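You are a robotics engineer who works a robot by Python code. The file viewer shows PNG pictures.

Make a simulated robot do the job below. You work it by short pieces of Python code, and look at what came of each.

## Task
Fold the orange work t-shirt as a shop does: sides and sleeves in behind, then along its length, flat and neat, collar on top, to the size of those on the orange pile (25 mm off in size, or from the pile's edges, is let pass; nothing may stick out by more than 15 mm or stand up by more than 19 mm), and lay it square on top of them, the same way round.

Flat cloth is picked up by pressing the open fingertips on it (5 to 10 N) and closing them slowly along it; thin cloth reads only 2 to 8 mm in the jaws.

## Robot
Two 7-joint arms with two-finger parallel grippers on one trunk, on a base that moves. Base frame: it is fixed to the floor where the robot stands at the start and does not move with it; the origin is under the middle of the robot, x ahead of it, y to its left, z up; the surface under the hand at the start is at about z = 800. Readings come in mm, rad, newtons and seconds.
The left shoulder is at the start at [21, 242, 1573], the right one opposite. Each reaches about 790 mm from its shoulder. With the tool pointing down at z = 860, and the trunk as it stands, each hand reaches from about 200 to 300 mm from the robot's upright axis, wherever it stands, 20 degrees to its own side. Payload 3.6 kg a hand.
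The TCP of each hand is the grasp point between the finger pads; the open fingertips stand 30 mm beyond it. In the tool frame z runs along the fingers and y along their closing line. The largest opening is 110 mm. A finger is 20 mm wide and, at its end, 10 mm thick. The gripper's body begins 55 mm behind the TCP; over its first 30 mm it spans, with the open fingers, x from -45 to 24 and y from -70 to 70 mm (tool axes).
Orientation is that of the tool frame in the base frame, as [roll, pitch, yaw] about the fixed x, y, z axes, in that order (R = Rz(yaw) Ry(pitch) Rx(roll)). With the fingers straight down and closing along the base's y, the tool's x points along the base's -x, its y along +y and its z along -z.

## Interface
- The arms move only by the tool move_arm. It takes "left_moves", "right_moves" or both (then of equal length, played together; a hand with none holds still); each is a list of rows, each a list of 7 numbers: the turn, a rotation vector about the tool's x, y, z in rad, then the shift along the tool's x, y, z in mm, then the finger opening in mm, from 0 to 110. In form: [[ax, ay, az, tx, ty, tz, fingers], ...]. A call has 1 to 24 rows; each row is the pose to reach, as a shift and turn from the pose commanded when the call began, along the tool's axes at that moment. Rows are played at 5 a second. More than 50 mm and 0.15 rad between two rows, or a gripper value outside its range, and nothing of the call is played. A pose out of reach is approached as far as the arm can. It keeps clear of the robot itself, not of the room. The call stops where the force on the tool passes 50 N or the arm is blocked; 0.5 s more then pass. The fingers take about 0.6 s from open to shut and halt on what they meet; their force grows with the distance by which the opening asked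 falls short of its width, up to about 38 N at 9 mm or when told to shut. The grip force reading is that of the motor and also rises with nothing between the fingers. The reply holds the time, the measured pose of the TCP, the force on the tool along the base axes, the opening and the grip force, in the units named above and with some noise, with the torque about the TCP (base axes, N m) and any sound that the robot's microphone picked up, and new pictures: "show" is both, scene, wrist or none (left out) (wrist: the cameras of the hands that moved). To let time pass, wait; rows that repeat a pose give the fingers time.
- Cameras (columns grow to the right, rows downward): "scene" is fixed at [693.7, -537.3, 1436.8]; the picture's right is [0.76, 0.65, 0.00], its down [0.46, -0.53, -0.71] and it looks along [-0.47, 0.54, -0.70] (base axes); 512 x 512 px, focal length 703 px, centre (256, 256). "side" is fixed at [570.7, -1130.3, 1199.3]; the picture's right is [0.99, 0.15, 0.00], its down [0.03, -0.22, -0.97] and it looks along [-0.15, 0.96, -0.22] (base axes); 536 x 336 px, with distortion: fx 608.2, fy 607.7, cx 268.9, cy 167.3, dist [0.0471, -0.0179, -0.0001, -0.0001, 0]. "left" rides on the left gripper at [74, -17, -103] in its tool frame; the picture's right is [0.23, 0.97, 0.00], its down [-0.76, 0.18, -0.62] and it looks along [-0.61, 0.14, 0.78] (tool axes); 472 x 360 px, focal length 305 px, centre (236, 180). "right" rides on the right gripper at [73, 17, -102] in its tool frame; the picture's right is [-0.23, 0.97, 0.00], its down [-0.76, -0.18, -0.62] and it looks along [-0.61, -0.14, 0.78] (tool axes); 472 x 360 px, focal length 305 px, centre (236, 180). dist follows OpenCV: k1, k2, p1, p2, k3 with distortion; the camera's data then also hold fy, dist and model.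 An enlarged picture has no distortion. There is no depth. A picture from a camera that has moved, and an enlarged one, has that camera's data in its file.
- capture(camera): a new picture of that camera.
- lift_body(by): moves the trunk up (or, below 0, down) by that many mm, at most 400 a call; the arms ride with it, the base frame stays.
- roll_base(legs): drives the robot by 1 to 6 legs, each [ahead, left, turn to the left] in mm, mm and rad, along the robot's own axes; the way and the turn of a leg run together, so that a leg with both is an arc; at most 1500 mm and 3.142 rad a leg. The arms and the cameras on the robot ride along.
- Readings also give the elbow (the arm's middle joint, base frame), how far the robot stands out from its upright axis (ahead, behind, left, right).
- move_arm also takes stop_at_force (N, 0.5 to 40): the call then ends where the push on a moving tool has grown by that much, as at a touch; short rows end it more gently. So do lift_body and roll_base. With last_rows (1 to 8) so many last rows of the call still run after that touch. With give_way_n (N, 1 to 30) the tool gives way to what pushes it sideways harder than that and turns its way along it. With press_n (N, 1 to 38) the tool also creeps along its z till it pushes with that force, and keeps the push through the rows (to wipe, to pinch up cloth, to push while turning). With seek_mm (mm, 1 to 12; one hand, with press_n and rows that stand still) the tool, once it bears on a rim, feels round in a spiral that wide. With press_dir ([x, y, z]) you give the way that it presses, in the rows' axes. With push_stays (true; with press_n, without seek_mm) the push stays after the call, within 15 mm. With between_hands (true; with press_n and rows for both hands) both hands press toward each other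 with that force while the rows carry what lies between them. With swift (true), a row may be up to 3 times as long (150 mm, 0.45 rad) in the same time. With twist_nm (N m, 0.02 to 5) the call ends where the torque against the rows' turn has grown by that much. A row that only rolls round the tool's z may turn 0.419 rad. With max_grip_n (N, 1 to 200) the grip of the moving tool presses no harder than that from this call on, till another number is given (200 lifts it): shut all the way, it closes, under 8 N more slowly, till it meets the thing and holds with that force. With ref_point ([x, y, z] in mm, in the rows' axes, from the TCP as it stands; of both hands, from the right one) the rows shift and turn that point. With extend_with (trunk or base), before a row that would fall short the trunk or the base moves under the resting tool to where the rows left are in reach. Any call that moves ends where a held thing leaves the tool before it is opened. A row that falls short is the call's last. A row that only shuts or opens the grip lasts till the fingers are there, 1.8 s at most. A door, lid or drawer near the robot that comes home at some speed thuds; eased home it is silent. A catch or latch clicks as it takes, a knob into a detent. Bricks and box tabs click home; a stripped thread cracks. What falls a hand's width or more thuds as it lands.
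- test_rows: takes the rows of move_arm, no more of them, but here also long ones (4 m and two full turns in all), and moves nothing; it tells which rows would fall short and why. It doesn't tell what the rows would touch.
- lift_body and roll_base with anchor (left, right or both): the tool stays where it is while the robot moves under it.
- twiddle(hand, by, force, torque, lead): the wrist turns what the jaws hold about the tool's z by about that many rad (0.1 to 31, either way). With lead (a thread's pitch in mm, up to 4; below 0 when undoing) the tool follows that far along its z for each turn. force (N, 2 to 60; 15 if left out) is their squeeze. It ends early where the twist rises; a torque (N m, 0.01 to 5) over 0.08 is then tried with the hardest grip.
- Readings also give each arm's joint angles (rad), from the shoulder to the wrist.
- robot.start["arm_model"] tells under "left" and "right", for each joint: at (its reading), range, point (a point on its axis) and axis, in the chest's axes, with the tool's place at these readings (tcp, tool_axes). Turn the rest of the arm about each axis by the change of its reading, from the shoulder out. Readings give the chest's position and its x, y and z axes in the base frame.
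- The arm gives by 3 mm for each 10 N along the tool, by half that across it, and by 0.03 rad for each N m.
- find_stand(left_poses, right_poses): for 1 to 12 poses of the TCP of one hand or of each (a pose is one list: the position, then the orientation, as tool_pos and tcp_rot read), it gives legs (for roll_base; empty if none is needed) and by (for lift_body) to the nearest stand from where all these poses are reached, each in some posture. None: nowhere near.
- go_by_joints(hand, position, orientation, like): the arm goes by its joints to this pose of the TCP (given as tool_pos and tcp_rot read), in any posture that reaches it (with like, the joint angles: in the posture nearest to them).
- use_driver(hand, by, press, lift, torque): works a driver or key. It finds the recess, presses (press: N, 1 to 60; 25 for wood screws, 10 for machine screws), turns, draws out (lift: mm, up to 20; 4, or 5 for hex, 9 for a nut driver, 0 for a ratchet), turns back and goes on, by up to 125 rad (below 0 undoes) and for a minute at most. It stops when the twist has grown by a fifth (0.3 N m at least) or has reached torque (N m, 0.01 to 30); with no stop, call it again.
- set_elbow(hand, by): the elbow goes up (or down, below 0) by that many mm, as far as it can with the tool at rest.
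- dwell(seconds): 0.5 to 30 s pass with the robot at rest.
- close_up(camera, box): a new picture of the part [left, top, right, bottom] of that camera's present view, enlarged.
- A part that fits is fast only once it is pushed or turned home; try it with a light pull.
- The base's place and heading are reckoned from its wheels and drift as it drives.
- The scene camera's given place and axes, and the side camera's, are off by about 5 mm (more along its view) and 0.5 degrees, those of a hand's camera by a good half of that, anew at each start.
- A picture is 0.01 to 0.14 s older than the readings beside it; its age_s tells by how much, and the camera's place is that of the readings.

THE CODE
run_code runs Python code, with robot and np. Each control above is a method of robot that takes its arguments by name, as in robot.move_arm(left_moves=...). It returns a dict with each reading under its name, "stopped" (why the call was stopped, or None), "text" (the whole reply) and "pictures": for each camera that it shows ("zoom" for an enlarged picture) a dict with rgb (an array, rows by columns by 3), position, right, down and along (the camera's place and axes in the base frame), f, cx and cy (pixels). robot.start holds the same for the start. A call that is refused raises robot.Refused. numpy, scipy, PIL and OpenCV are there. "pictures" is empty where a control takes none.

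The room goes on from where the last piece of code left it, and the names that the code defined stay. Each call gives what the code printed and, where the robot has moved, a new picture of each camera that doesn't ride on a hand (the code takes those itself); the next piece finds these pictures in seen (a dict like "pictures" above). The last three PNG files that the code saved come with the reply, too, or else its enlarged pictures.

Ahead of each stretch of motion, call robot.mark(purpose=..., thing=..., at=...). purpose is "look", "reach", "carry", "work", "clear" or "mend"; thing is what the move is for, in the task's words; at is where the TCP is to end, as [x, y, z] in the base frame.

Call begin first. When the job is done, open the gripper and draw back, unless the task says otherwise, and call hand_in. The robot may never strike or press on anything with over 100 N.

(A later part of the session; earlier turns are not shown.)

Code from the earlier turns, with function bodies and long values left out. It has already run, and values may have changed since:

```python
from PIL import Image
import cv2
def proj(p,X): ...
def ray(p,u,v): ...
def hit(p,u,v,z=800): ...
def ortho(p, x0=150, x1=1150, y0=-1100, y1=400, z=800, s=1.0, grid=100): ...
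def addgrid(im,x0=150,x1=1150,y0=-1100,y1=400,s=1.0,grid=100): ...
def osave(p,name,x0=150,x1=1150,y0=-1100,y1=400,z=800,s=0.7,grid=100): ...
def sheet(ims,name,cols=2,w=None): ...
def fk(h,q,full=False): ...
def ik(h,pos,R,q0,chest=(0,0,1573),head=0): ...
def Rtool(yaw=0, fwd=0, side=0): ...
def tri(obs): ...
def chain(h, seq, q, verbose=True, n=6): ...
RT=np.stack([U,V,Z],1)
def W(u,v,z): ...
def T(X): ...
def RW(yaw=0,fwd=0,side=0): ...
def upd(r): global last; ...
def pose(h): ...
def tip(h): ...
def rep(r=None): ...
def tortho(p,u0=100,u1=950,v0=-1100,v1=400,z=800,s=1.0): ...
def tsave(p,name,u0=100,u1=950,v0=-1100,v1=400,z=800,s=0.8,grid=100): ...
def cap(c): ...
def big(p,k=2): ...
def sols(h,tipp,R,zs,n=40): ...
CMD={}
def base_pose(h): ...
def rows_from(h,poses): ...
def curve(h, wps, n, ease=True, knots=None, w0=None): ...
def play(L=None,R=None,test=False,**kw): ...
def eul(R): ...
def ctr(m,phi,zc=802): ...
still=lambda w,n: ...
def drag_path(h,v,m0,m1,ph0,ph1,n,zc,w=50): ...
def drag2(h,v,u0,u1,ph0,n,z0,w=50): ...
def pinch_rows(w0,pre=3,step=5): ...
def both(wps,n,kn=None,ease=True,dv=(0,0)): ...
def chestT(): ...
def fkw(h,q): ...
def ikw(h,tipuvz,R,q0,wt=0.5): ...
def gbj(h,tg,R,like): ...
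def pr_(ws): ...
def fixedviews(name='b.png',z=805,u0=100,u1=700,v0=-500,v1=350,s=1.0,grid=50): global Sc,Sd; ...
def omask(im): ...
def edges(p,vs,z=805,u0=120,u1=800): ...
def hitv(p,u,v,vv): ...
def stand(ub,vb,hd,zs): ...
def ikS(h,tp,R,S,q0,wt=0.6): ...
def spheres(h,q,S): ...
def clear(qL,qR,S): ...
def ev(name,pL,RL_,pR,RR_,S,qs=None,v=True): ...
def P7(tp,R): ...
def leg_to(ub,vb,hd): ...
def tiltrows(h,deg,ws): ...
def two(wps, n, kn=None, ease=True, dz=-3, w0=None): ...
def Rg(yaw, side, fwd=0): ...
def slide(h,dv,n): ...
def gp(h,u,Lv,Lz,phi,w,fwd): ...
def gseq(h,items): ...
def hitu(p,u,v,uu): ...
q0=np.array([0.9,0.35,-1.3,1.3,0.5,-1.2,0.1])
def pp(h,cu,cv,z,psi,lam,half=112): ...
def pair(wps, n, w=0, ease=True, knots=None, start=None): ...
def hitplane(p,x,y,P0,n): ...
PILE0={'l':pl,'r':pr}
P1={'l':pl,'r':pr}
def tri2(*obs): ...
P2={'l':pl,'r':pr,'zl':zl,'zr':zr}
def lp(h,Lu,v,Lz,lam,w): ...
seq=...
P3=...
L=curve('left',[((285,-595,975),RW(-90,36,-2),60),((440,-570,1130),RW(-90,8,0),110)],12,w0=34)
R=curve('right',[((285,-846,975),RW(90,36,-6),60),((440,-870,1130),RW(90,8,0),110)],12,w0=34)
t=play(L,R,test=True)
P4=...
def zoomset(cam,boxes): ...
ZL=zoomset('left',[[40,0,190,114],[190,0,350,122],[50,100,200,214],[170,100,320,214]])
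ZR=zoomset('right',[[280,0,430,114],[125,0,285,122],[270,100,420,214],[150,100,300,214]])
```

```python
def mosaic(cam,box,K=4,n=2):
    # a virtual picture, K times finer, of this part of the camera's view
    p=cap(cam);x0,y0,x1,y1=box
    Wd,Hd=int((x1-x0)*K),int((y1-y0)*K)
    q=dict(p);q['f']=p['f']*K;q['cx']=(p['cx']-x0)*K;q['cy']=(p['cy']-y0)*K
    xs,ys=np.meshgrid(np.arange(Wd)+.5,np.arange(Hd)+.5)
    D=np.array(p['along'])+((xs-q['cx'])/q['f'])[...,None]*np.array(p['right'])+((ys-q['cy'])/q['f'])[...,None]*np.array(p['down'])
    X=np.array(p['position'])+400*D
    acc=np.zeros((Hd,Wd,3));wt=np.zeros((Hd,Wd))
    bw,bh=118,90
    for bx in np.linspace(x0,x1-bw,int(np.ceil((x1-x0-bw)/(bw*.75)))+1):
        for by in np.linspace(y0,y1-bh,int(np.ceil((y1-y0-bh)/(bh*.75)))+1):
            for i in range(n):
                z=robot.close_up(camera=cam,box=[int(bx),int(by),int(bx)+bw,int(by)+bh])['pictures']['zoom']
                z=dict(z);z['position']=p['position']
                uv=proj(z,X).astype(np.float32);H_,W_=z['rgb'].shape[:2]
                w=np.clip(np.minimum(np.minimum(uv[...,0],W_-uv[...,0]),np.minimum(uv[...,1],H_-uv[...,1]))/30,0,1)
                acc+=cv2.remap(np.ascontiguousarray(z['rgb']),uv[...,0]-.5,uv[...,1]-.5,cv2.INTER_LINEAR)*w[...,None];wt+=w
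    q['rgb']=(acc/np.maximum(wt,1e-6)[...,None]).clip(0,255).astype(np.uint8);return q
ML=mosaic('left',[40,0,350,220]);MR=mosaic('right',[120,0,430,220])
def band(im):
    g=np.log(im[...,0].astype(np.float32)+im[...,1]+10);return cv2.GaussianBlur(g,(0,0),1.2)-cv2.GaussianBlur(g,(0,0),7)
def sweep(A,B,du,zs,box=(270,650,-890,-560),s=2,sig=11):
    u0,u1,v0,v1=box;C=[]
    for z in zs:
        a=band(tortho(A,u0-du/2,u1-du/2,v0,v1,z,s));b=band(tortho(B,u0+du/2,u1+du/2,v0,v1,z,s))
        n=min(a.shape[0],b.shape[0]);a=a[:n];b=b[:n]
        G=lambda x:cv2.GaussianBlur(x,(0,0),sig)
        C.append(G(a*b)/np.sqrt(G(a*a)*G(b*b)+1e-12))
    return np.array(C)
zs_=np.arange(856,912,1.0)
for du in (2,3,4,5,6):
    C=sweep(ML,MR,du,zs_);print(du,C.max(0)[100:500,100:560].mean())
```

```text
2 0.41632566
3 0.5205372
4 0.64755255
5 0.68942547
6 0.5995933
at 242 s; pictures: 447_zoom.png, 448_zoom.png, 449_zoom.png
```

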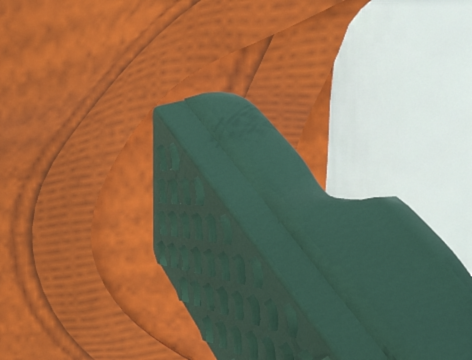

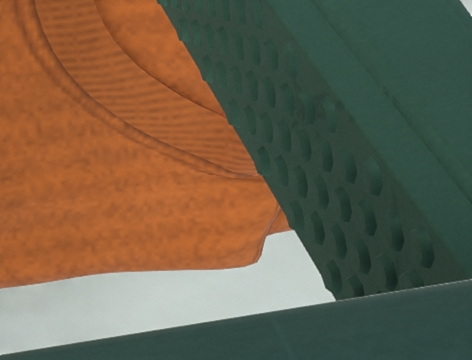

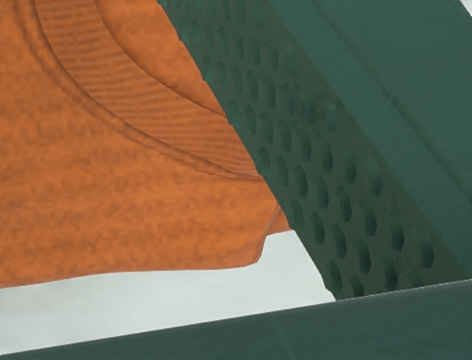

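```python
def heightmap(A,B,du,name,box=(270,650,-890,-560),zs=np.arange(854,914,0.75),sig=9):
    C=sweep(A,B,du,zs,box,2,sig)
    # smooth the costs a little across neighbours, as a slanted surface needs
    from scipy.ndimage import gaussian_filter,maximum_filter1d
    Cs=C+gaussian_filter(maximum_filter1d(np.clip(C,0,1)**2,5,axis=0),(0,10,10))*1.0
    i=Cs.argmax(0);Hm=zs[i];Q=np.take_along_axis(C,i[None],0)[0]
    col=cv2.applyColorMap(((Hm-860)/48*255).clip(0,255).astype(np.uint8),cv2.COLORMAP_TURBO)[...,::-1].copy();col[Q<0.35]=0
    u0,u1,v0,v1=box
    col=np.ascontiguousarray(addgrid(col,u0,u1,v0,v1,2,50))
    for u in range(300,630,25):
        for v in range(-590,-870,-25):
            y,x=int((u1-u)*2),int((v1-v)*2)
            if Q[y,x]>0.35:cv2.putText(col,'%d'%(Hm[y,x]-860),(x-8,y+4),cv2.FONT_HERSHEY_SIMPLEX,0.4,(255,255,255),1)
    # true ortho pictures
    us=u1-np.arange(Hm.shape[0])/2;vs=v1-np.arange(Hm.shape[1])/2;Vv,Uu=np.meshgrid(vs,us)
    if name:sheet([Image.fromarray(col).resize((990,1140))],name,cols=1)
    return Hm,Q
Hm,Q=heightmap(ML,MR,4.7,'a.png')
m=Q>0.45;print('median',np.median(Hm[m]),'p90',np.percentile(Hm[m],90),'p99',np.percentile(Hm[m],99))
```

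```text
median 884.0 p90 903.5 p99 913.25
at 242 s; pictures: a.png
```

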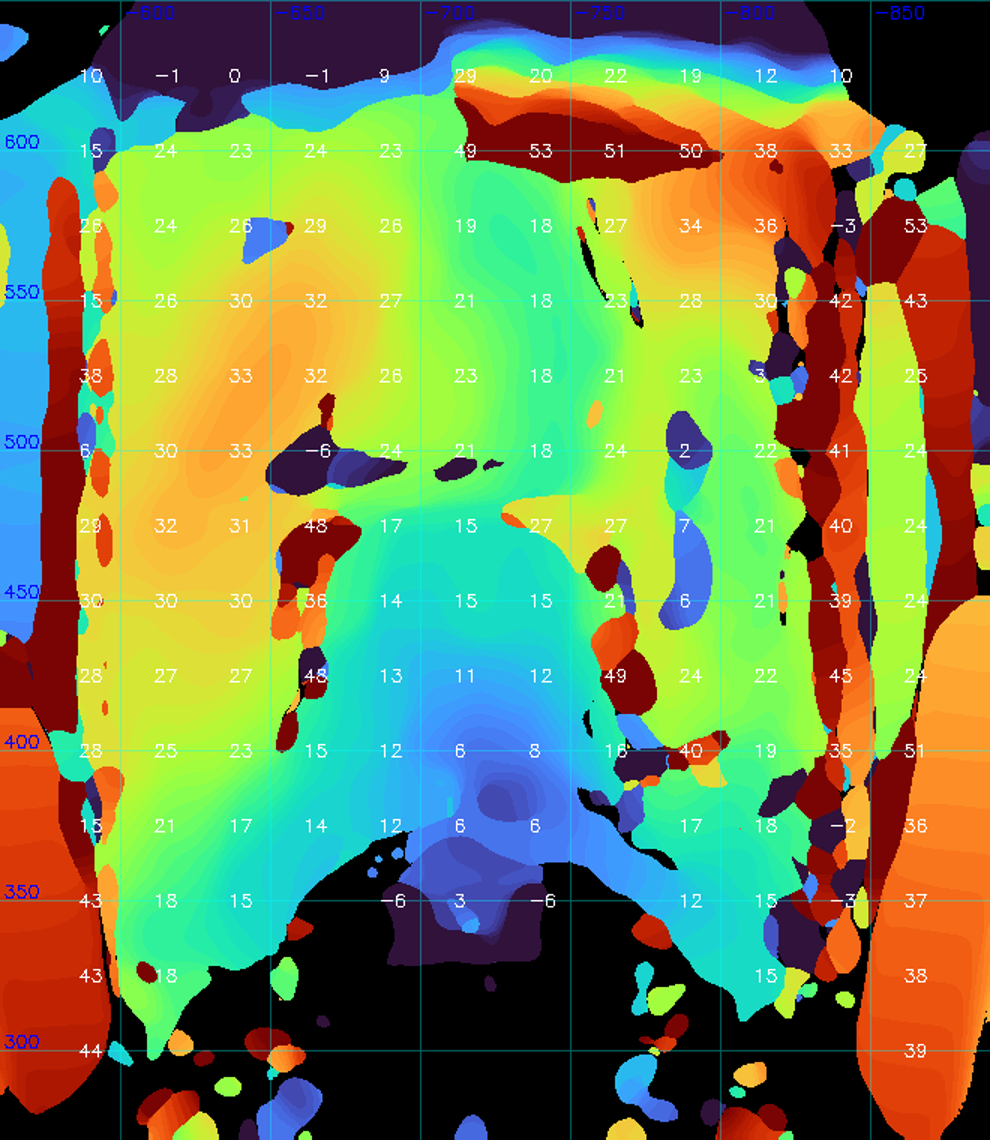

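```python
for nm,p,(x,y),(xs,ys) in (('P1',P1['l'],(804,62),(760,46)),('P2',P2['l'],(864,90),(816,67)),('P3',P3['l'],(844,62),(806,48))):
    print(nm,'cam',T(p['position']).round(0),'mine',T(hit(p,x/2,y/2,878)).round(0),'pile',T(hit(p,xs/2,ys/2,850)).round(0))
print('print end L', tri2((P1['l'],682/2,187/2),(P4['l'],456/2,137/2)),tri2((P2['l'],745/2,220/2),(P4['l'],456/2,137/2)),tri2((P3['l'],741/2,165/2),(P4['l'],456/2,137/2)))
for nm,p,(x,y) in (('P1',P1['l'],(682,187)),('P2',P2['l'],(745,220)),('P3',P3['l'],(741,165)),('P4',P4['l'],(456,137))):
    print(nm,T(hit(p,x/2,y/2,891)).round(1))
for nm,p,(x,y) in (('P1',P1['r'],(1255,268)),('P2',P2['r'],(1197,293)),('P3',P3['r'],(1206,257)),('P4',P4['r'],(1424,159))):
    print(nm,T(hit(p,(x-944)/2,y/2,881)).round(1))
il=tsave(ML,None,260,380,-890,-560,870,4.5,20);ir=tsave(MR,None,260,380,-890,-560,870,4.5,20)
sheet([il,ir],'a.png',cols=1)
i0=tsave(PILE0['zr'],None,260,380,-890,-560,852,4.5,20);sheet([i0],'b.png',cols=1)
```

```text
P1 cam [ 239. -525.  974.] mine [ 619. -583.  878.] pile [ 628. -585.  850.]
P2 cam [ 230. -524.  948.] mine [ 629. -587.  878.] pile [ 628. -586.  850.]
P3 cam [ 171. -525.  980.] mine [ 616. -583.  878.] pile [ 630. -585.  850.]
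print end L (array([ 475.4, -617. ,  896.6]), [1.6, 1.6]) (array([ 475.8, -618.7,  893.9]), [0.7, 0.7]) (array([ 475.6, -618.5,  894.3]), [0.8, 0.8])
P1 [ 491.5 -621.5  891. ]
P2 [ 488.2 -622.8  891. ]
P3 [ 486.6 -621.1  891. ]
P4 [ 476.1 -620.4  891. ]
P1 [ 491.1 -808.2  881. ]
P2 [ 482.5 -807.6  881. ]
P3 [ 479.4 -807.4  881. ]
P4 [ 483.9 -805.1  881. ]
at 242 s; pictures: a.png, b.png
```

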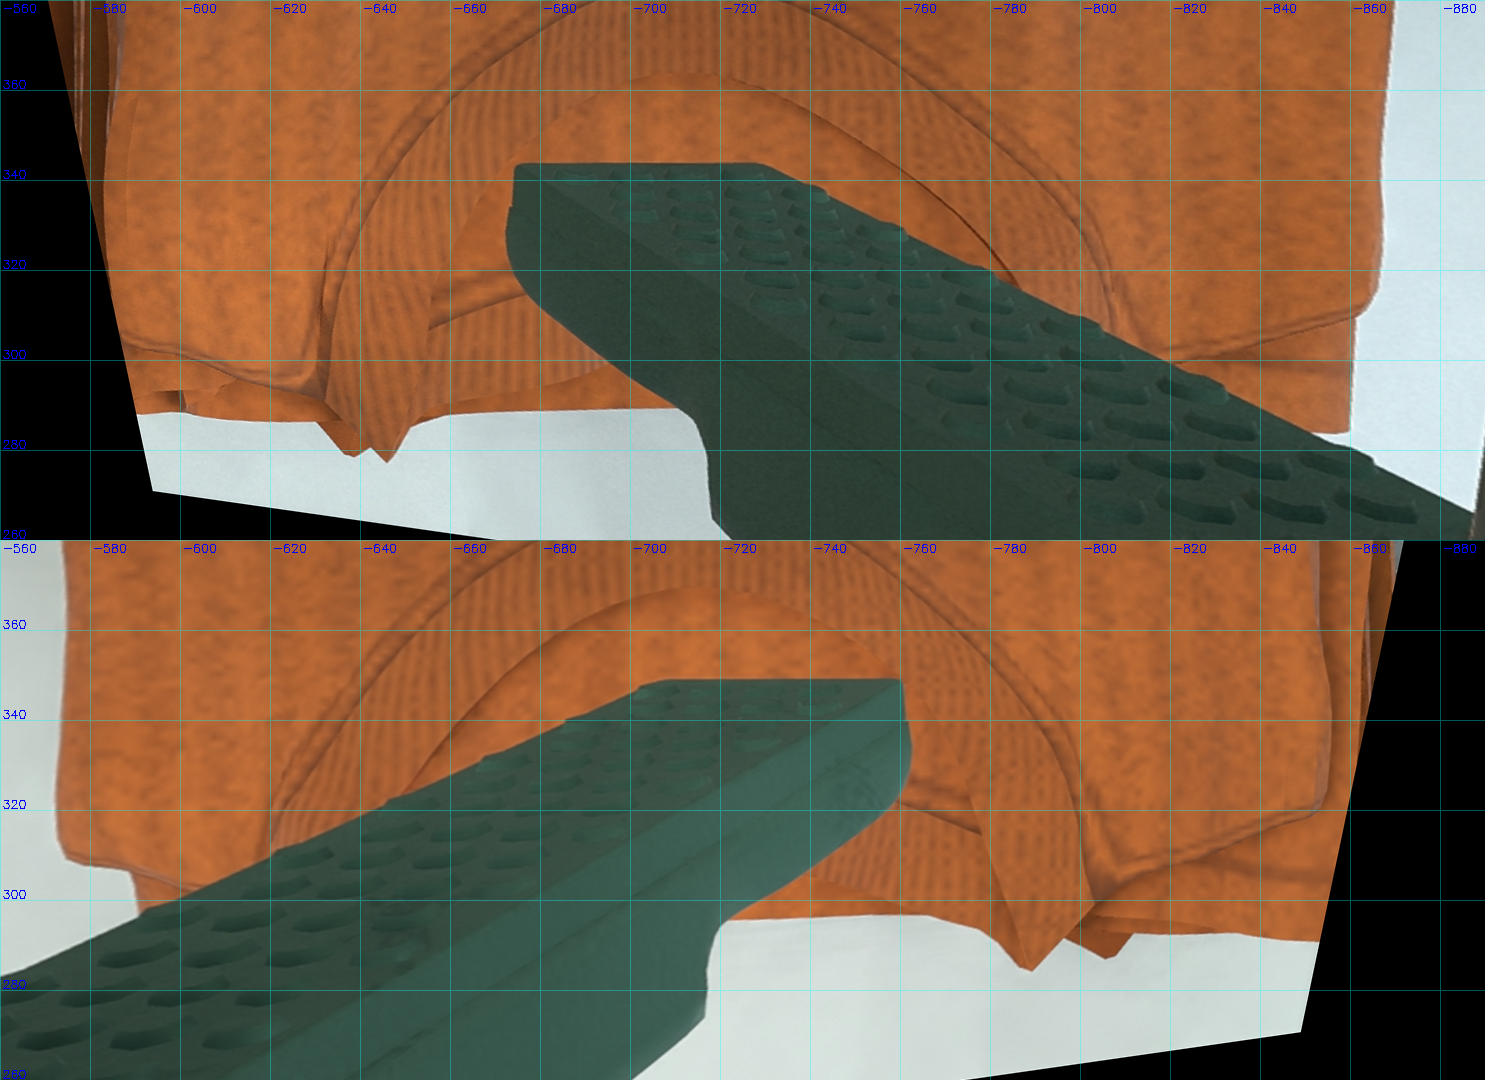

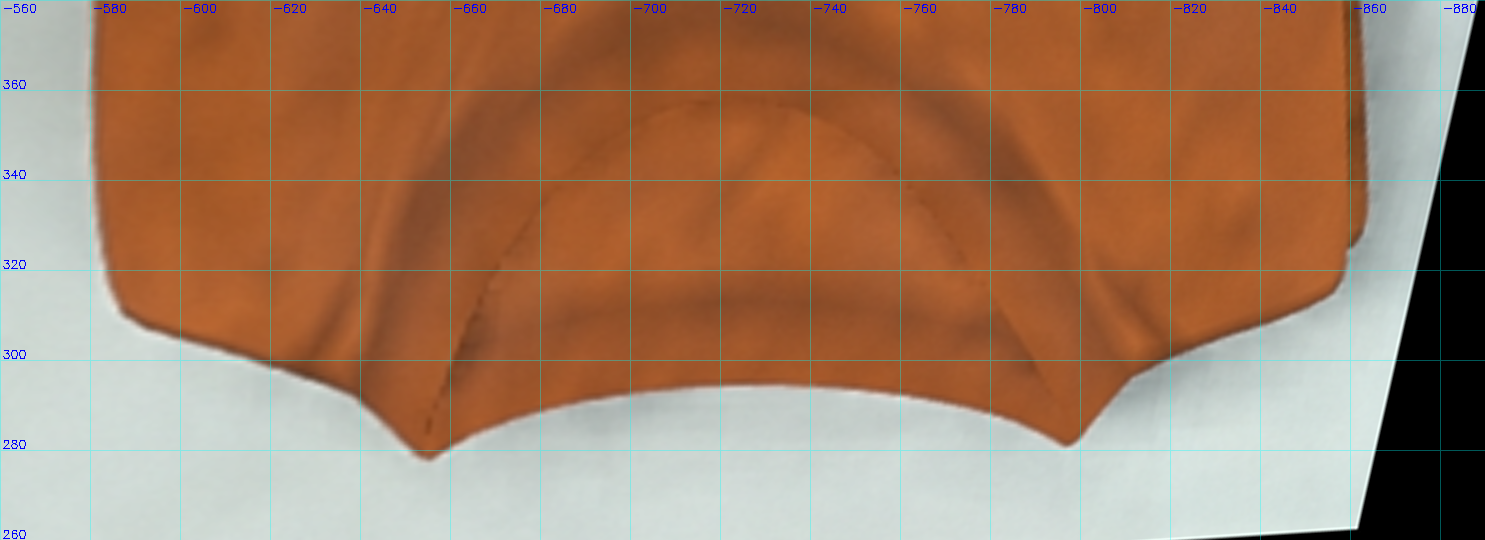

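```python
for ub,zs in((-130,1398),(-130,1265),(-130,1200),(-80,1265)):
    S=stand(ub,-740.4,0.25,zs);print('--',ub,zs)
    ev('shoulder',(326,-608,868),Rtool(-90,5,0),(335,-828,868),Rtool(90,5,0),S,(q0,q0))
    ev('corner45',(540,-640,880),Rtool(-90,35,0),(598,-832,872),Rtool(90,45,0),S,(q0,q0))
    ev('corner30',(540,-640,880),Rtool(-90,20,0),(598,-832,872),Rtool(90,30,0),S,(q0,q0))
    ev('view',(440,-570,1128),Rtool(-90,8,0),(440,-870,1128),Rtool(90,8,0),S,(q0,q0))
```

```text
-- -130 1398
shoulder eL 0 eR 0 arm-arm 104 torso 100 low 1039 [ 0.76  0.33 -1.26  1.17  1.22 -1.46 -0.31] [ 0.77  0.19 -1.23  1.05  1.17 -1.48 -0.3 ]
corner45 eL 35 eR 76 arm-arm 115 torso 63 low 1015 [ 0.96 -0.13 -1.35  0.19  0.82 -0.52 -0.72] [ 0.96 -0.11 -1.46  0.19  0.5  -0.34 -0.42]
corner30 eL 58 eR 90 arm-arm 123 torso 70 low 1043 [ 1.02 -0.12 -1.31  0.19  1.14 -0.74 -0.91] [ 1.01 -0.11 -1.4   0.19  0.99 -0.51 -0.83]
view     eL 0 eR 0 arm-arm 184 torso 154 low 1256 [ 1.24  0.39 -1.14  1.2   1.73 -1.98 -0.22] [ 1.24  0.31 -1.14  1.17  1.71 -2.   -0.16]
-- -130 1265
shoulder eL 0 eR 0 arm-arm 104 torso 144 low 1020 [ 0.99  0.52 -1.25  1.7   1.53 -1.89  0.11] [ 0.94  0.37 -1.16  1.61  1.5  -2.    0.15]
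corner45 eL 0 eR 0 arm-arm 81 torso 104 low 980 [ 1.1   0.19 -1.23  1.01  0.86 -1.22 -0.33] [ 1.16  0.02 -1.3   0.58  0.65 -0.81 -0.42]
corner30 eL 0 eR 15 arm-arm 83 torso 85 low 1015 [ 1.19 -0.01 -1.01  0.59  1.07 -1.37 -0.64] [ 1.28 -0.15 -1.24  0.19  1.1  -0.88 -0.85]
view     eL 0 eR 0 arm-arm 184 torso 171 low 1211 [ 1.67  0.49 -1.31  1.36  2.17 -2.16  0.03] [ 1.69  0.41 -1.35  1.33  2.17 -2.13  0.07]
-- -130 1200
shoulder eL 0 eR 0 arm-arm 104 torso 163 low 990 [ 1.13  0.56 -1.22  1.86  1.75 -2.08  0.3 ] [ 1.12  0.43 -1.19  1.77  1.74 -2.15  0.36]
corner45 eL 0 eR 0 arm-arm 81 torso 135 low 980 [ 1.17  0.27 -1.14  1.26  0.96 -1.49 -0.23] [ 1.22  0.18 -1.24  0.99  0.73 -1.14 -0.29]
corner30 eL 0 eR 0 arm-arm 79 torso 114 low 1015 [ 1.26  0.13 -1.02  0.94  1.22 -1.66 -0.4 ] [ 1.3   0.01 -1.04  0.63  0.99 -1.28 -0.6 ]
view     eL 0 eR 0 arm-arm 184 torso 164 low 1162 [ 1.91  0.5  -1.42  1.36  2.37 -2.2   0.07] [ 1.91  0.41 -1.42  1.32  2.37 -2.19  0.13]
-- -80 1265
shoulder eL 0 eR 0 arm-arm 104 torso 150 low 1014 [ 0.92  0.58 -1.26  1.9   1.52 -1.96  0.26] [ 0.9   0.44 -1.21  1.81  1.51 -2.05  0.31]
corner45 eL 0 eR 0 arm-arm 81 torso 129 low 980 [ 1.04  0.32 -1.26  1.32  0.85 -1.38 -0.13] [ 1.07  0.22 -1.32  1.05  0.6  -1.08 -0.15]
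corner30 eL 0 eR 0 arm-arm 79 torso 117 low 1015 [ 1.09  0.2  -1.13  1.08  1.16 -1.55 -0.33] [ 1.13  0.09 -1.16  0.81  0.94 -1.22 -0.47]
view     eL 0 eR 0 arm-arm 184 torso 182 low 1218 [ 1.76  0.61 -1.45  1.63  2.24 -2.05  0.13] [ 1.77  0.52 -1.47  1.6   2.23 -2.04  0.2 ]
at 242 s; pictures: none, as the robot has not moved
```

```python
robot.mark(purpose='reach',thing='shoulders of the folded orange t-shirt',at=[float(x) for x in W(324,-607,900)])
r=upd(robot.lift_body(by=-150));CMD.clear();rep(r)
L=curve('left',[((352,-596,935),RW(-90,2,0),30),((324,-607,889),RW(-90,0,0),6)],8,w0=110)
R=curve('right',[((356,-840,935),RW(90,2,0),30),((330,-827,887),RW(90,0,0),6)],8,w0=110)
t=play(L,R,test=True)
if 'short' not in t['text']:
    r=play(L,R);rep(r)
    pl=cap('left');pr=cap('right');P5={'l':pl,'r':pr}
    sheet([big(pl,2),big(pr,2)],'a.png')
```

```text
stopped: None clock 244.3
left tip(uvz) [ 440.3 -570.5  979.2] z [ 0.14  0.01 -0.99] y [0.99 0.   0.14] F [0.5, 0.4, -0.2] w 109.8 gf 0.1 q [ 1.3   0.46 -1.13  1.4   1.78 -2.07 -0.06]
right tip(uvz) [ 440.6 -870.3  979.4] z [ 0.14 -0.   -0.99] y [-0.99 -0.   -0.14] F [-0.4, -0.2, -0.2] w 109.8 gf 0.1 q [ 1.45  0.43 -1.37  1.38  1.84 -1.88 -0.05]
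base [-99.5, -745.1, 0.045] [-130.  -740.4    0. ] chest [-66.5, -740.8, 1247.5]
every row is in reach
stopped: None clock 246.4
left tip(uvz) [ 324.2 -607.2  888.2] z [-0.  0. -1.] y [ 1. -0. -0.] F [0.3, 0.4, -0.2] w 6.7 gf 0.1 q [ 1.11  0.52 -1.26  1.7   1.77 -2.01  0.18]
right tip(uvz) [ 329.8 -826.6  885.9] z [-0.  0. -1.] y [-1.  0.  0.] F [-0.2, -0.4, 0.1] w 5.0 gf 0.0 q [ 1.28  0.44 -1.5   1.63  1.78 -1.81  0.19]
base [-99.4, -745.1, 0.045] [-129.9 -740.4    0. ] chest [-65.8, -740.8, 1247.4]
  > left joints allow a turn about the tool's z of: [3.316, -2.793]
  > right joints allow a turn about the tool's z of: [2.793, -3.142]
at 246 s; pictures: scene, side, a.png
```

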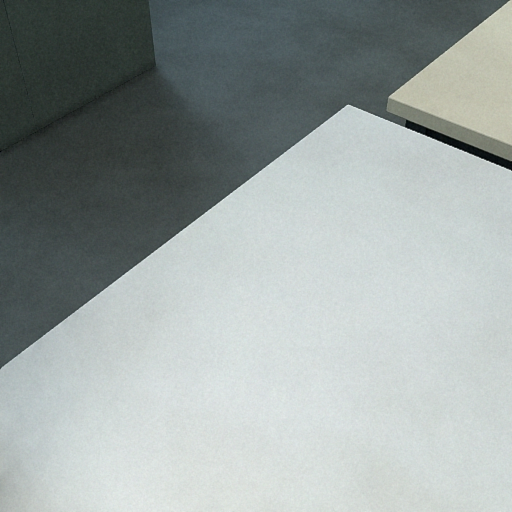

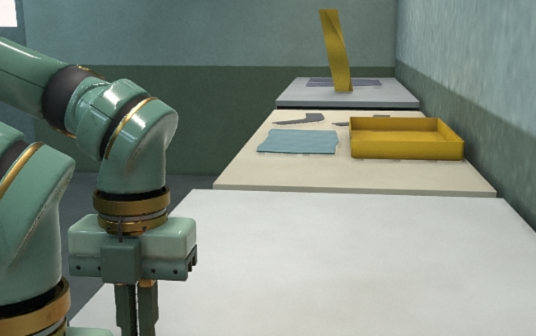

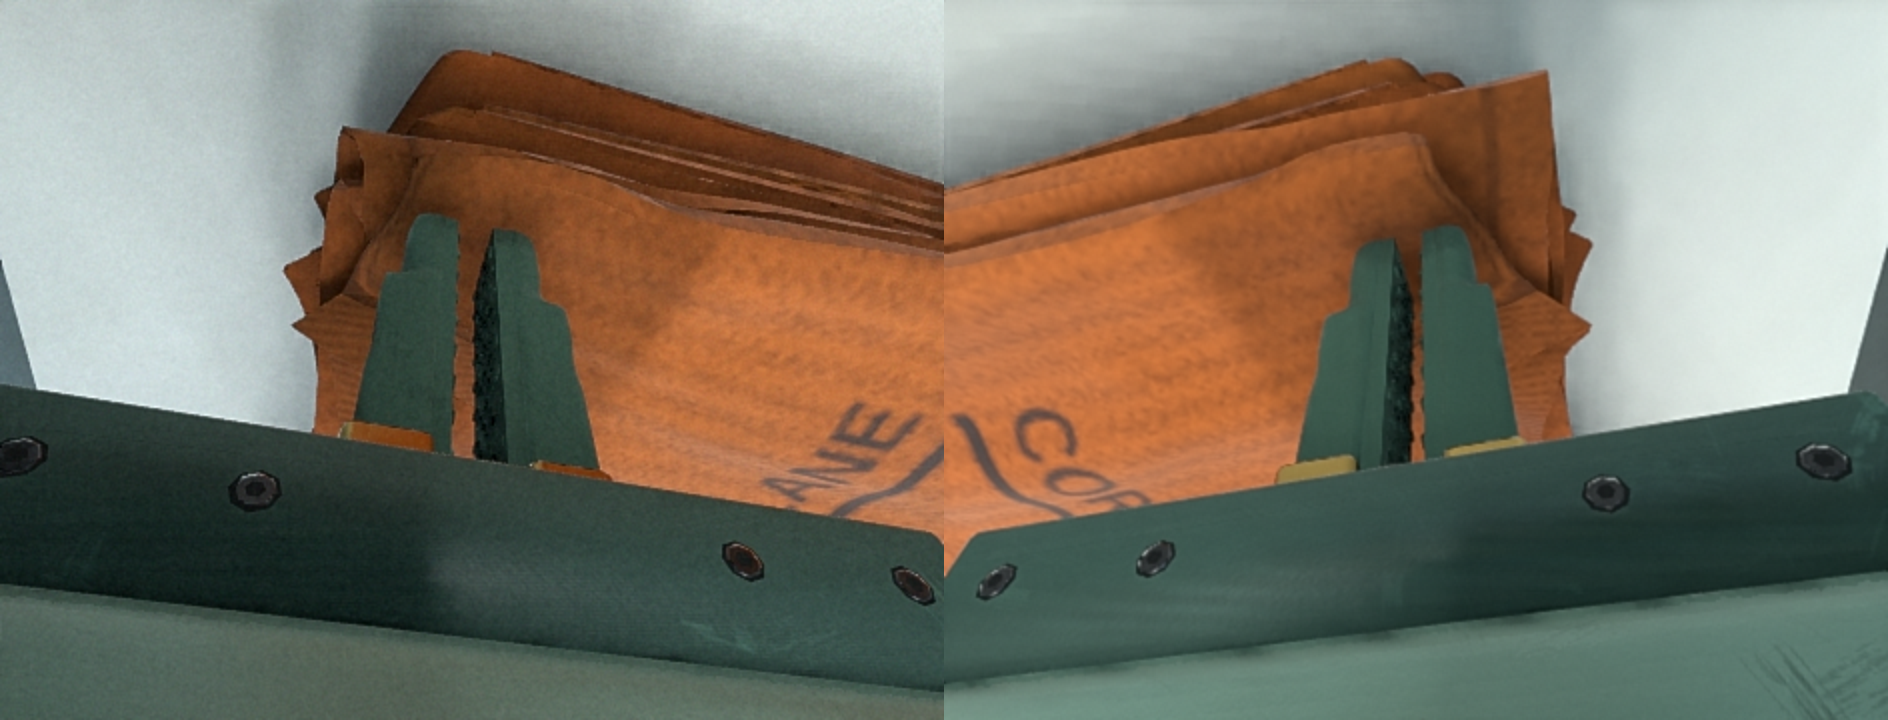

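```python
def corners(name,zc=868):
    a=robot.close_up(camera='left',box=[130,15,330,168])['pictures']['zoom'];b=robot.close_up(camera='right',box=[150,15,350,168])['pictures']['zoom']
    ia=tsave(a,None,260,380,-670,-550,zc,5,10);ib=tsave(b,None,260,380,-890,-770,zc,5,10)
    sheet([ia,ib],name);return a,b
C0=corners('a.png')
robot.mark(purpose='work',thing='top half of the folded orange t-shirt',at=[float(x) for x in W(314,-607,899)])
L=curve('left',[((331,-607,875),RW(-90,0,0),6),((331,-607,864),RW(-90,0,0),6)],5,ease=False)
R=curve('right',[((337,-827,873),RW(90,0,0),6),((337,-827,862),RW(90,0,0),6)],5,ease=False)
r=play(L,R,stop_at_force=2.5);CMD.clear();rep(r)
C1=corners('b.png')
```

```text
stopped: stopped in row 5 (right hand): the force on the tool changed by as much as was asked; the commanded pose now lies on the row's line, as far along as the tool got clock 248.1
left tip(uvz) [ 331.7 -607.   871.3] z [-0.01  0.   -1.  ] y [ 1.   -0.   -0.01] F [0.1, 0.2, 0.8] w 5.9 gf 0.0 q [ 1.09  0.5  -1.26  1.64  1.72 -1.97  0.12]
right tip(uvz) [ 336.9 -826.8  868.9] z [-0.  0. -1.] y [-1.  0.  0.] F [-0.5, -0.3, 1.7] w 5.0 gf 0.0 q [ 1.25  0.42 -1.49  1.57  1.74 -1.78  0.14]
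base [-99.4, -745.1, 0.045] [-129.9 -740.4    0. ] chest [-66.3, -740.8, 1247.4]
  > left joints allow a turn about the tool's z of: [3.142, -2.967]
  > right joints allow a turn about the tool's z of: [2.967, -3.142]
  > stopped in row 5 (right hand): the force on the tool changed by as much as was asked; the commanded pose now lies on the row's line, as far along as the tool got
at 248 s; pictures: scene, side, a.png, b.png
```

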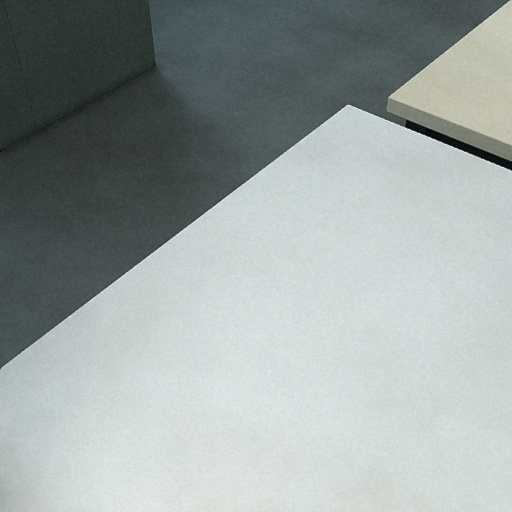

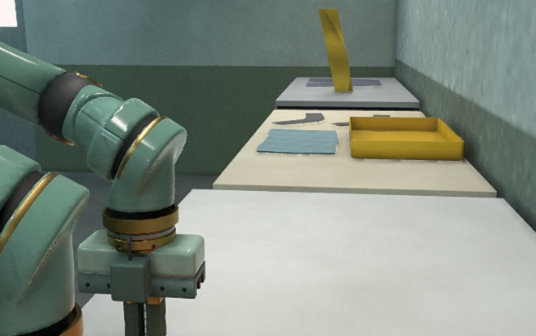

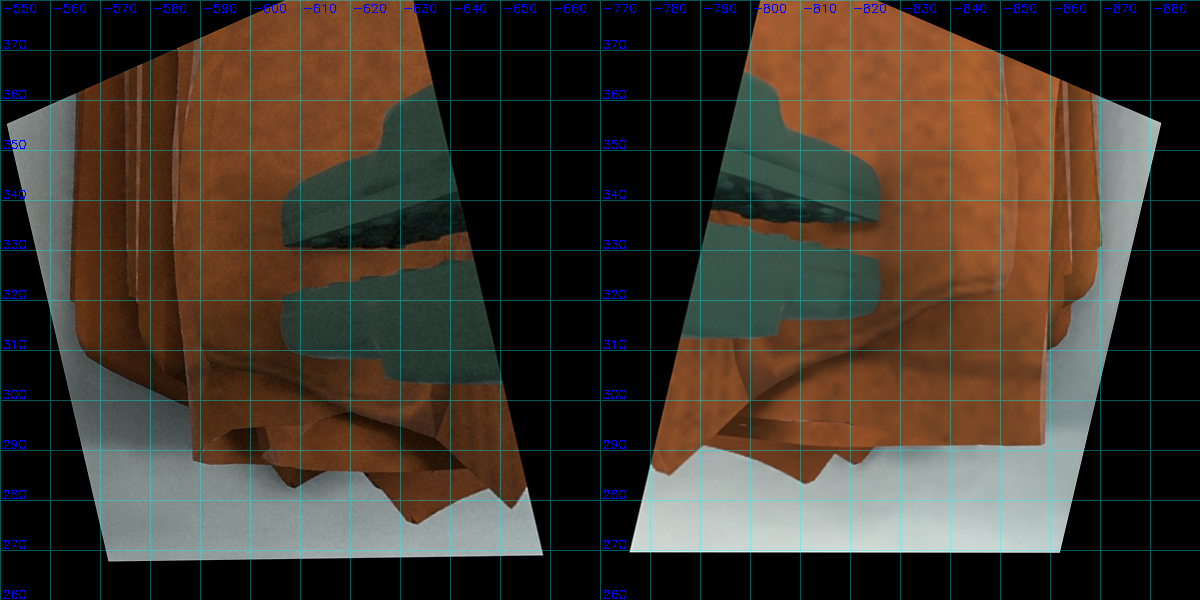

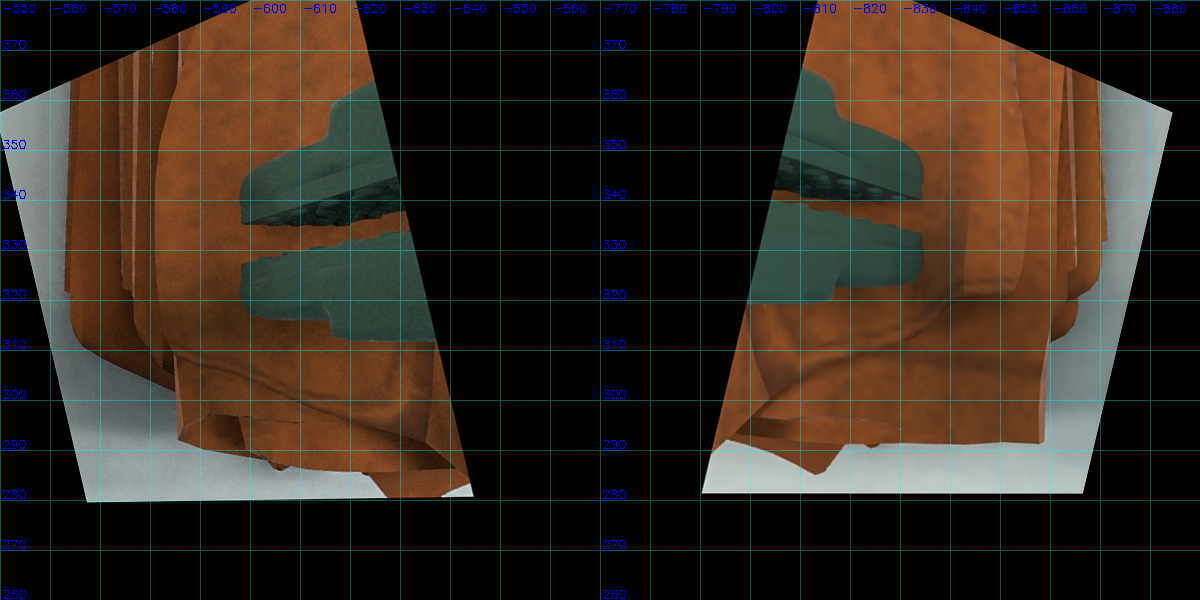

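```python
L=curve('left',[((330,-607,870.3),RW(-90,0,0),6),((323.5,-607,870.3),RW(-90,0,0),6)],4,ease=False)
R=curve('right',[((335,-827,868.5),RW(90,0,0),6),((327.5,-827.5,868.5),RW(90,0,0),6)],4,ease=False)
r=play(L,R);rep(r)
C2=corners('b.png')
pl=cap('left');pr=cap('right');sheet([big(pl,2),big(pr,2)],'a.png')
```

```text
stopped: None clock 249.2
left tip(uvz) [ 323.4 -607.2  870.1] z [ 0.01 -0.   -1.  ] y [ 1.   -0.    0.01] F [1.3, 0.0, 0.9] w 6.1 gf 0.4 q [ 1.07  0.52 -1.27  1.69  1.7  -1.96  0.15]
right tip(uvz) [ 328.2 -827.2  868.6] z [ 0.  0. -1.] y [-1.  0. -0.] F [0.8, 0.5, 1.9] w 5.2 gf 0.1 q [ 1.25  0.44 -1.5   1.61  1.74 -1.78  0.17]
base [-99.4, -745.1, 0.045] [-129.9 -740.4    0. ] chest [-65.8, -740.7, 1247.4]
  > left joints allow a turn about the tool's z of: [3.142, -2.793]
  > right joints allow a turn about the tool's z of: [2.793, -3.142]
at 249 s; pictures: scene, side, b.png, a.png
```

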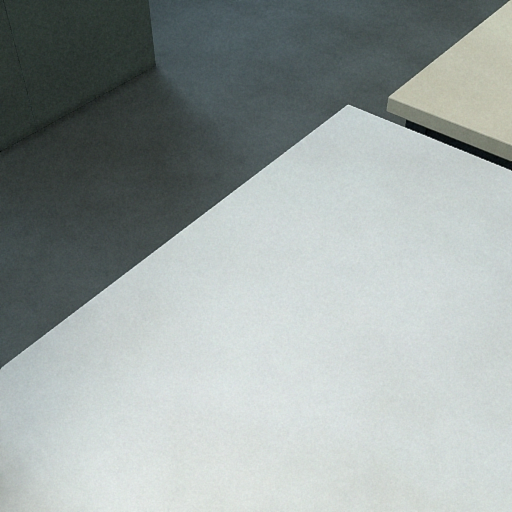

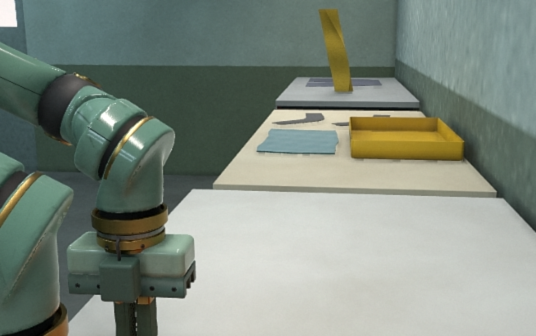

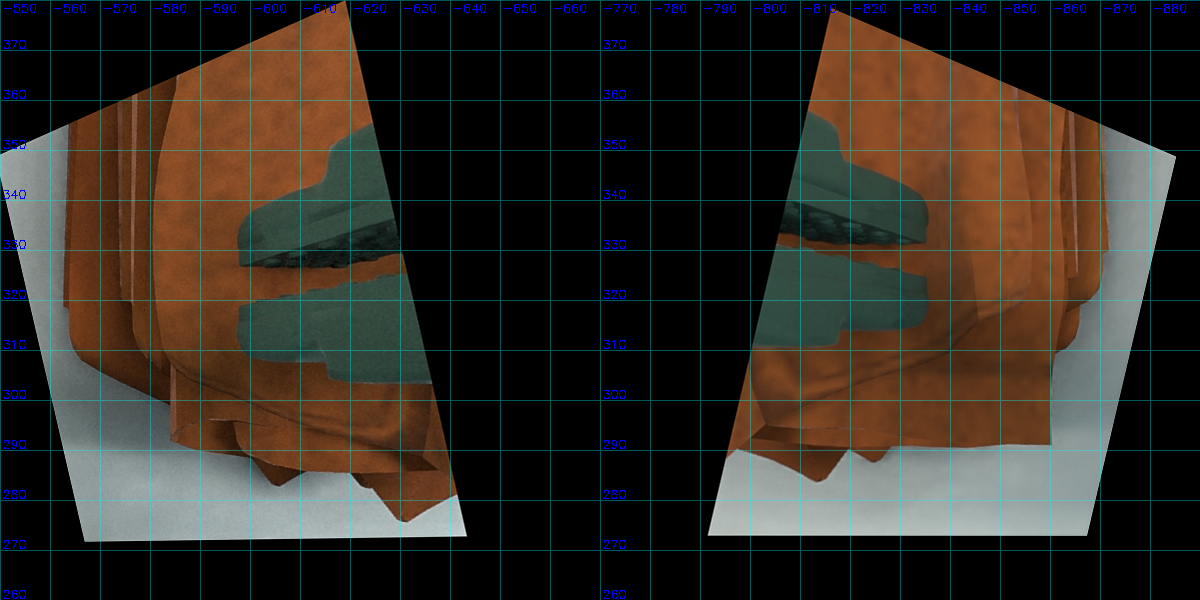

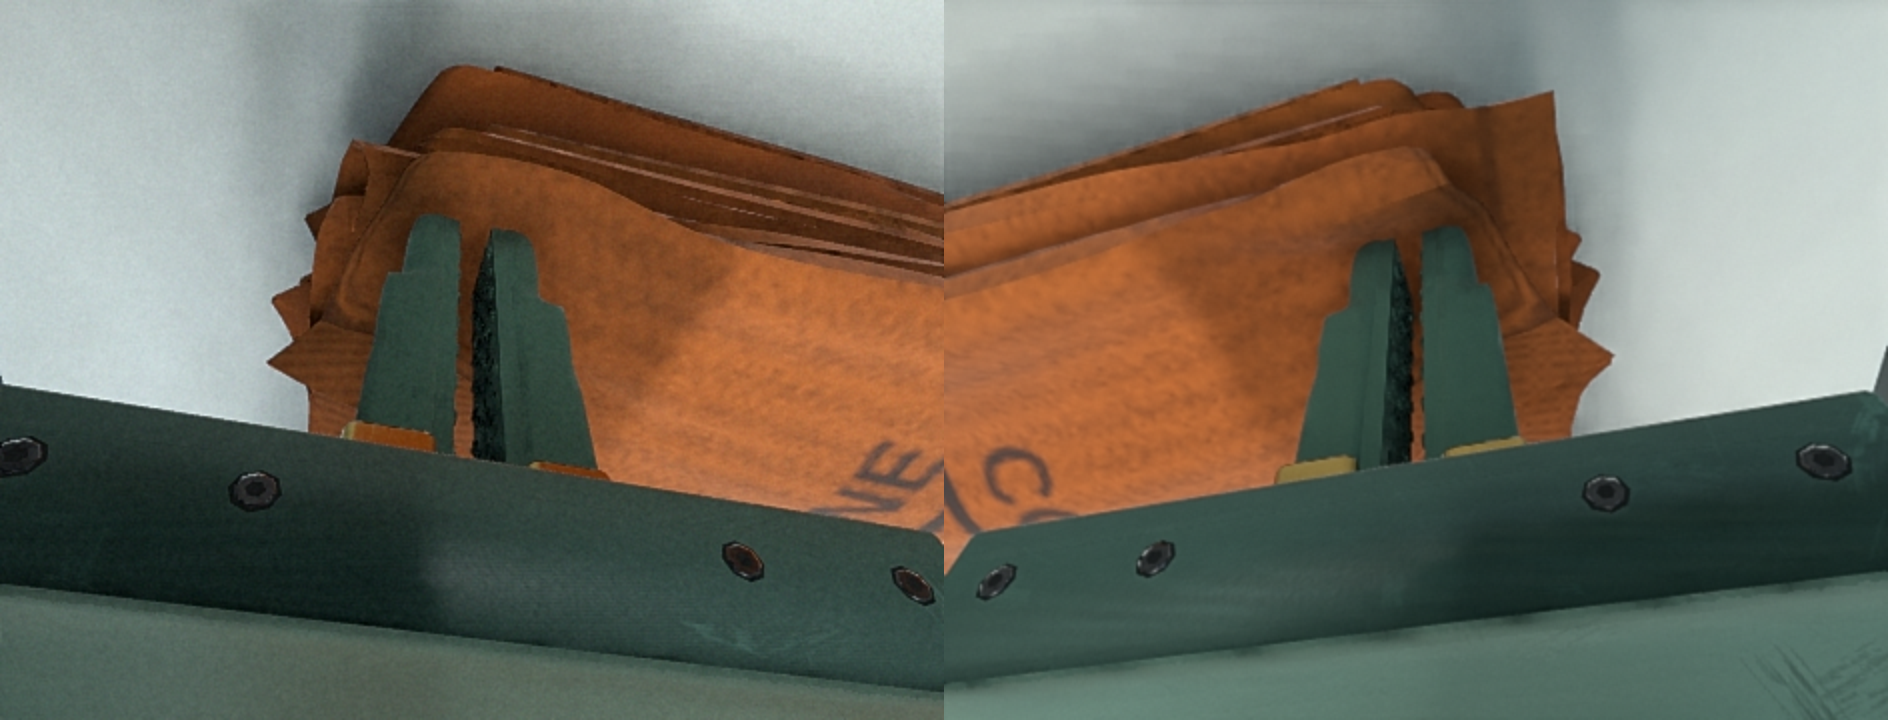

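```python
L=curve('left',[((315.5,-607,870.1),RW(-90,0,0),6)],5,ease=False)
R=curve('right',[((315.5,-828.5,868.5),RW(90,0,0),6)],5,ease=False)
r=play(L,R);rep(r)
C3=corners('b.png')
pl=cap('left');pr=cap('right');sheet([big(pl,2),big(pr,2)],'a.png')
```

```text
stopped: None clock 250.7
left tip(uvz) [ 315.7 -606.9  869.8] z [ 0.01 -0.   -1.  ] y [1.   0.   0.01] F [1.5, 0.3, 1.0] w 6.1 gf 0.2 q [ 1.07  0.53 -1.27  1.72  1.7  -1.96  0.17]
right tip(uvz) [ 315.9 -828.6  867.9] z [ 0.  0. -1.] y [-1.  0. -0.] F [0.6, 0.2, 1.4] w 5.2 gf 0.3 q [ 1.24  0.46 -1.51  1.67  1.73 -1.78  0.21]
base [-99.4, -745.1, 0.045] [-129.9 -740.4    0. ] chest [-65.7, -740.7, 1247.4]
  > left joints allow a turn about the tool's z of: [3.142, -2.793]
  > right joints allow a turn about the tool's z of: [2.793, -3.142]
at 251 s; pictures: scene, side, b.png, a.png
```

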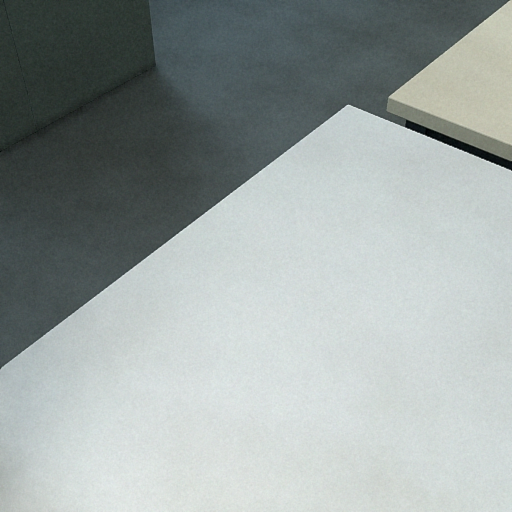

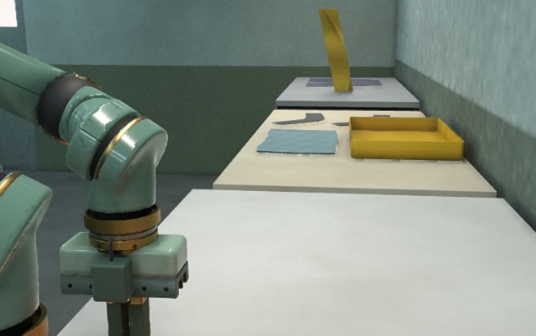

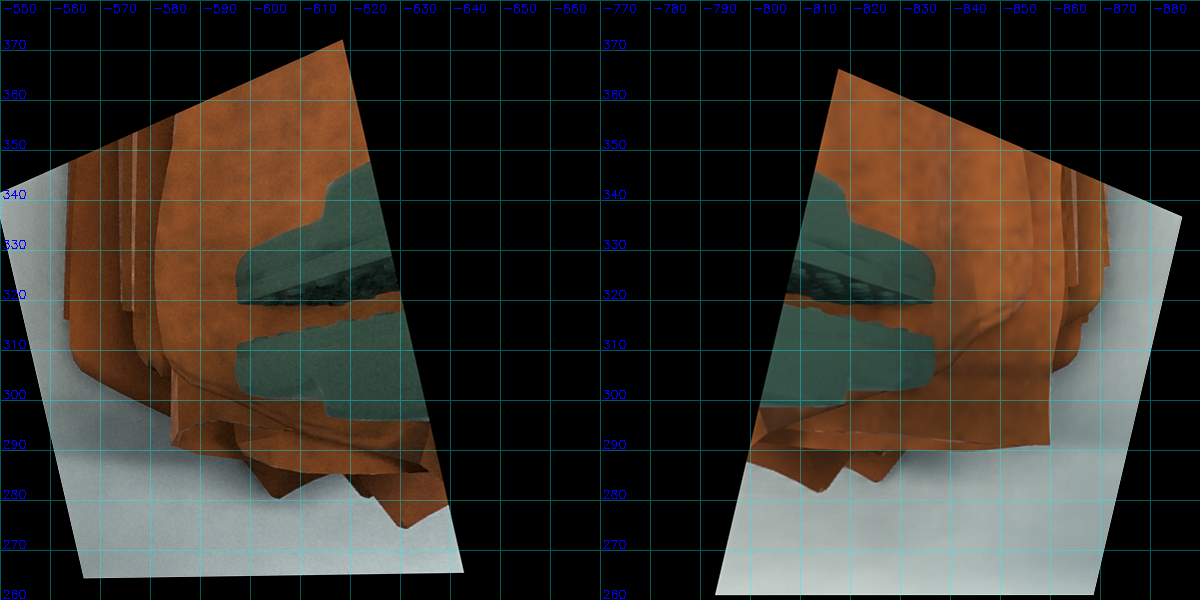

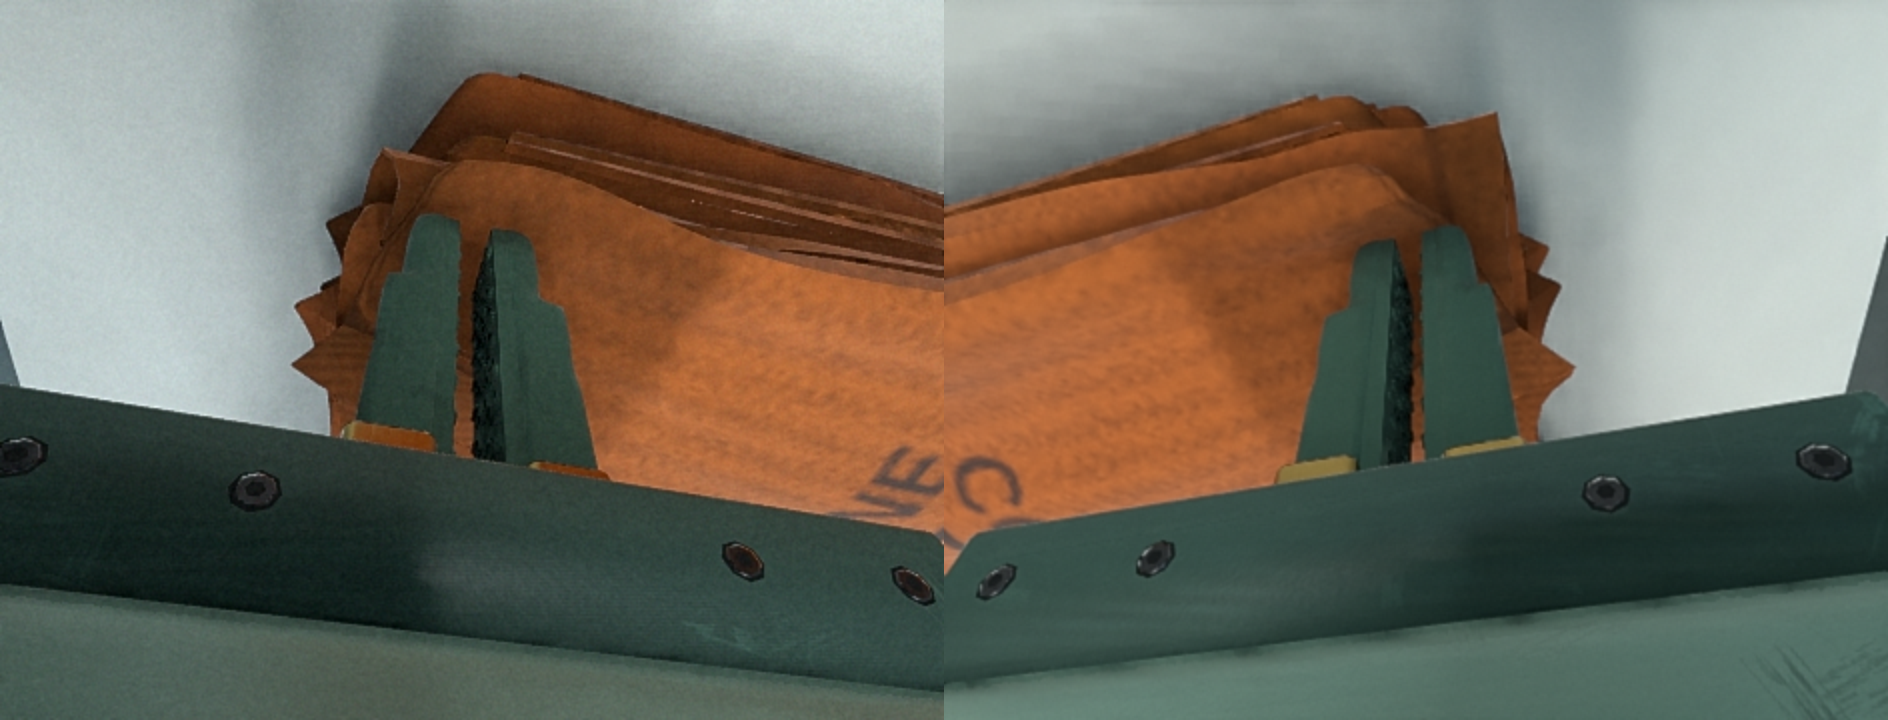

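```python
robot.mark(purpose='mend',thing='top half of the folded orange t-shirt',at=[float(x) for x in W(328,-607,899)])
L=curve('left',[((319,-607,884),RW(-90,0,0),6),((338,-607,886),RW(-90,0,0),6),((343,-607,871),RW(-90,0,0),6)],6)
R=curve('right',[((319,-829,882),RW(90,0,0),6),((343,-830,884),RW(90,0,0),6),((349,-830,869.5),RW(90,0,0),6)],6)
r=play(L,R);rep(r)
C4=corners('a.png')
L=curve('left',[((343,-607,871),RW(-90,0,0),6),((333,-607,871),RW(-90,0,0),6)],9,ease=False,knots=[4/9,1])
R=curve('right',[((349,-830,869.5),RW(90,0,0),6),((337,-830.5,869.5),RW(90,0,0),6)],9,ease=False,knots=[4/9,1])
r=play(L,R,press_n=5);CMD.clear();rep(r)
C5=corners('b.png')
```

```text
stopped: None clock 252.9
left tip(uvz) [ 343.  -607.3  870.1] z [ 0. -0. -1.] y [ 1. -0.  0.] F [-0.1, 0.4, 1.4] w 6.1 gf 0.1 q [ 1.09  0.48 -1.25  1.6   1.7  -1.95  0.08]
right tip(uvz) [ 348.9 -829.6  869.3] z [ 0. -0. -1.] y [-1.  0. -0.] F [-0.9, -0.8, 1.9] w 5.0 gf 0.1 q [ 1.26  0.4  -1.49  1.52  1.74 -1.78  0.1 ]
base [-99.5, -745.1, 0.045] [-130.  -740.4    0. ] chest [-66.2, -740.8, 1247.4]
  > left joints allow a turn about the tool's z of: [2.967, -2.967]
  > right joints allow a turn about the tool's z of: [2.967, -3.142]
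stopped: None clock 255.2
left tip(uvz) [ 334.9 -606.6  868.2] z [ 0.01 -0.   -1.  ] y [1.   0.   0.01] F [3.5, 0.2, 4.7] w 6.1 gf 0.1 q [ 1.08  0.5  -1.26  1.64  1.69 -1.95  0.11]
right tip(uvz) [ 338.7 -830.7  867.6] z [ 0.01 -0.   -1.  ] y [-1.    0.   -0.01] F [2.6, 0.8, 4.6] w 5.2 gf 0.4 q [ 1.25  0.43 -1.5   1.57  1.73 -1.77  0.14]
base [-99.4, -745.1, 0.047] [-129.9 -740.4    0. ] chest [-65.7, -740.7, 1247.4]
  > left joints allow a turn about the tool's z of: [3.142, -2.967]
  > right joints allow a turn about the tool's z of: [2.967, -3.142]
at 255 s; pictures: scene, side, a.png, b.png
```

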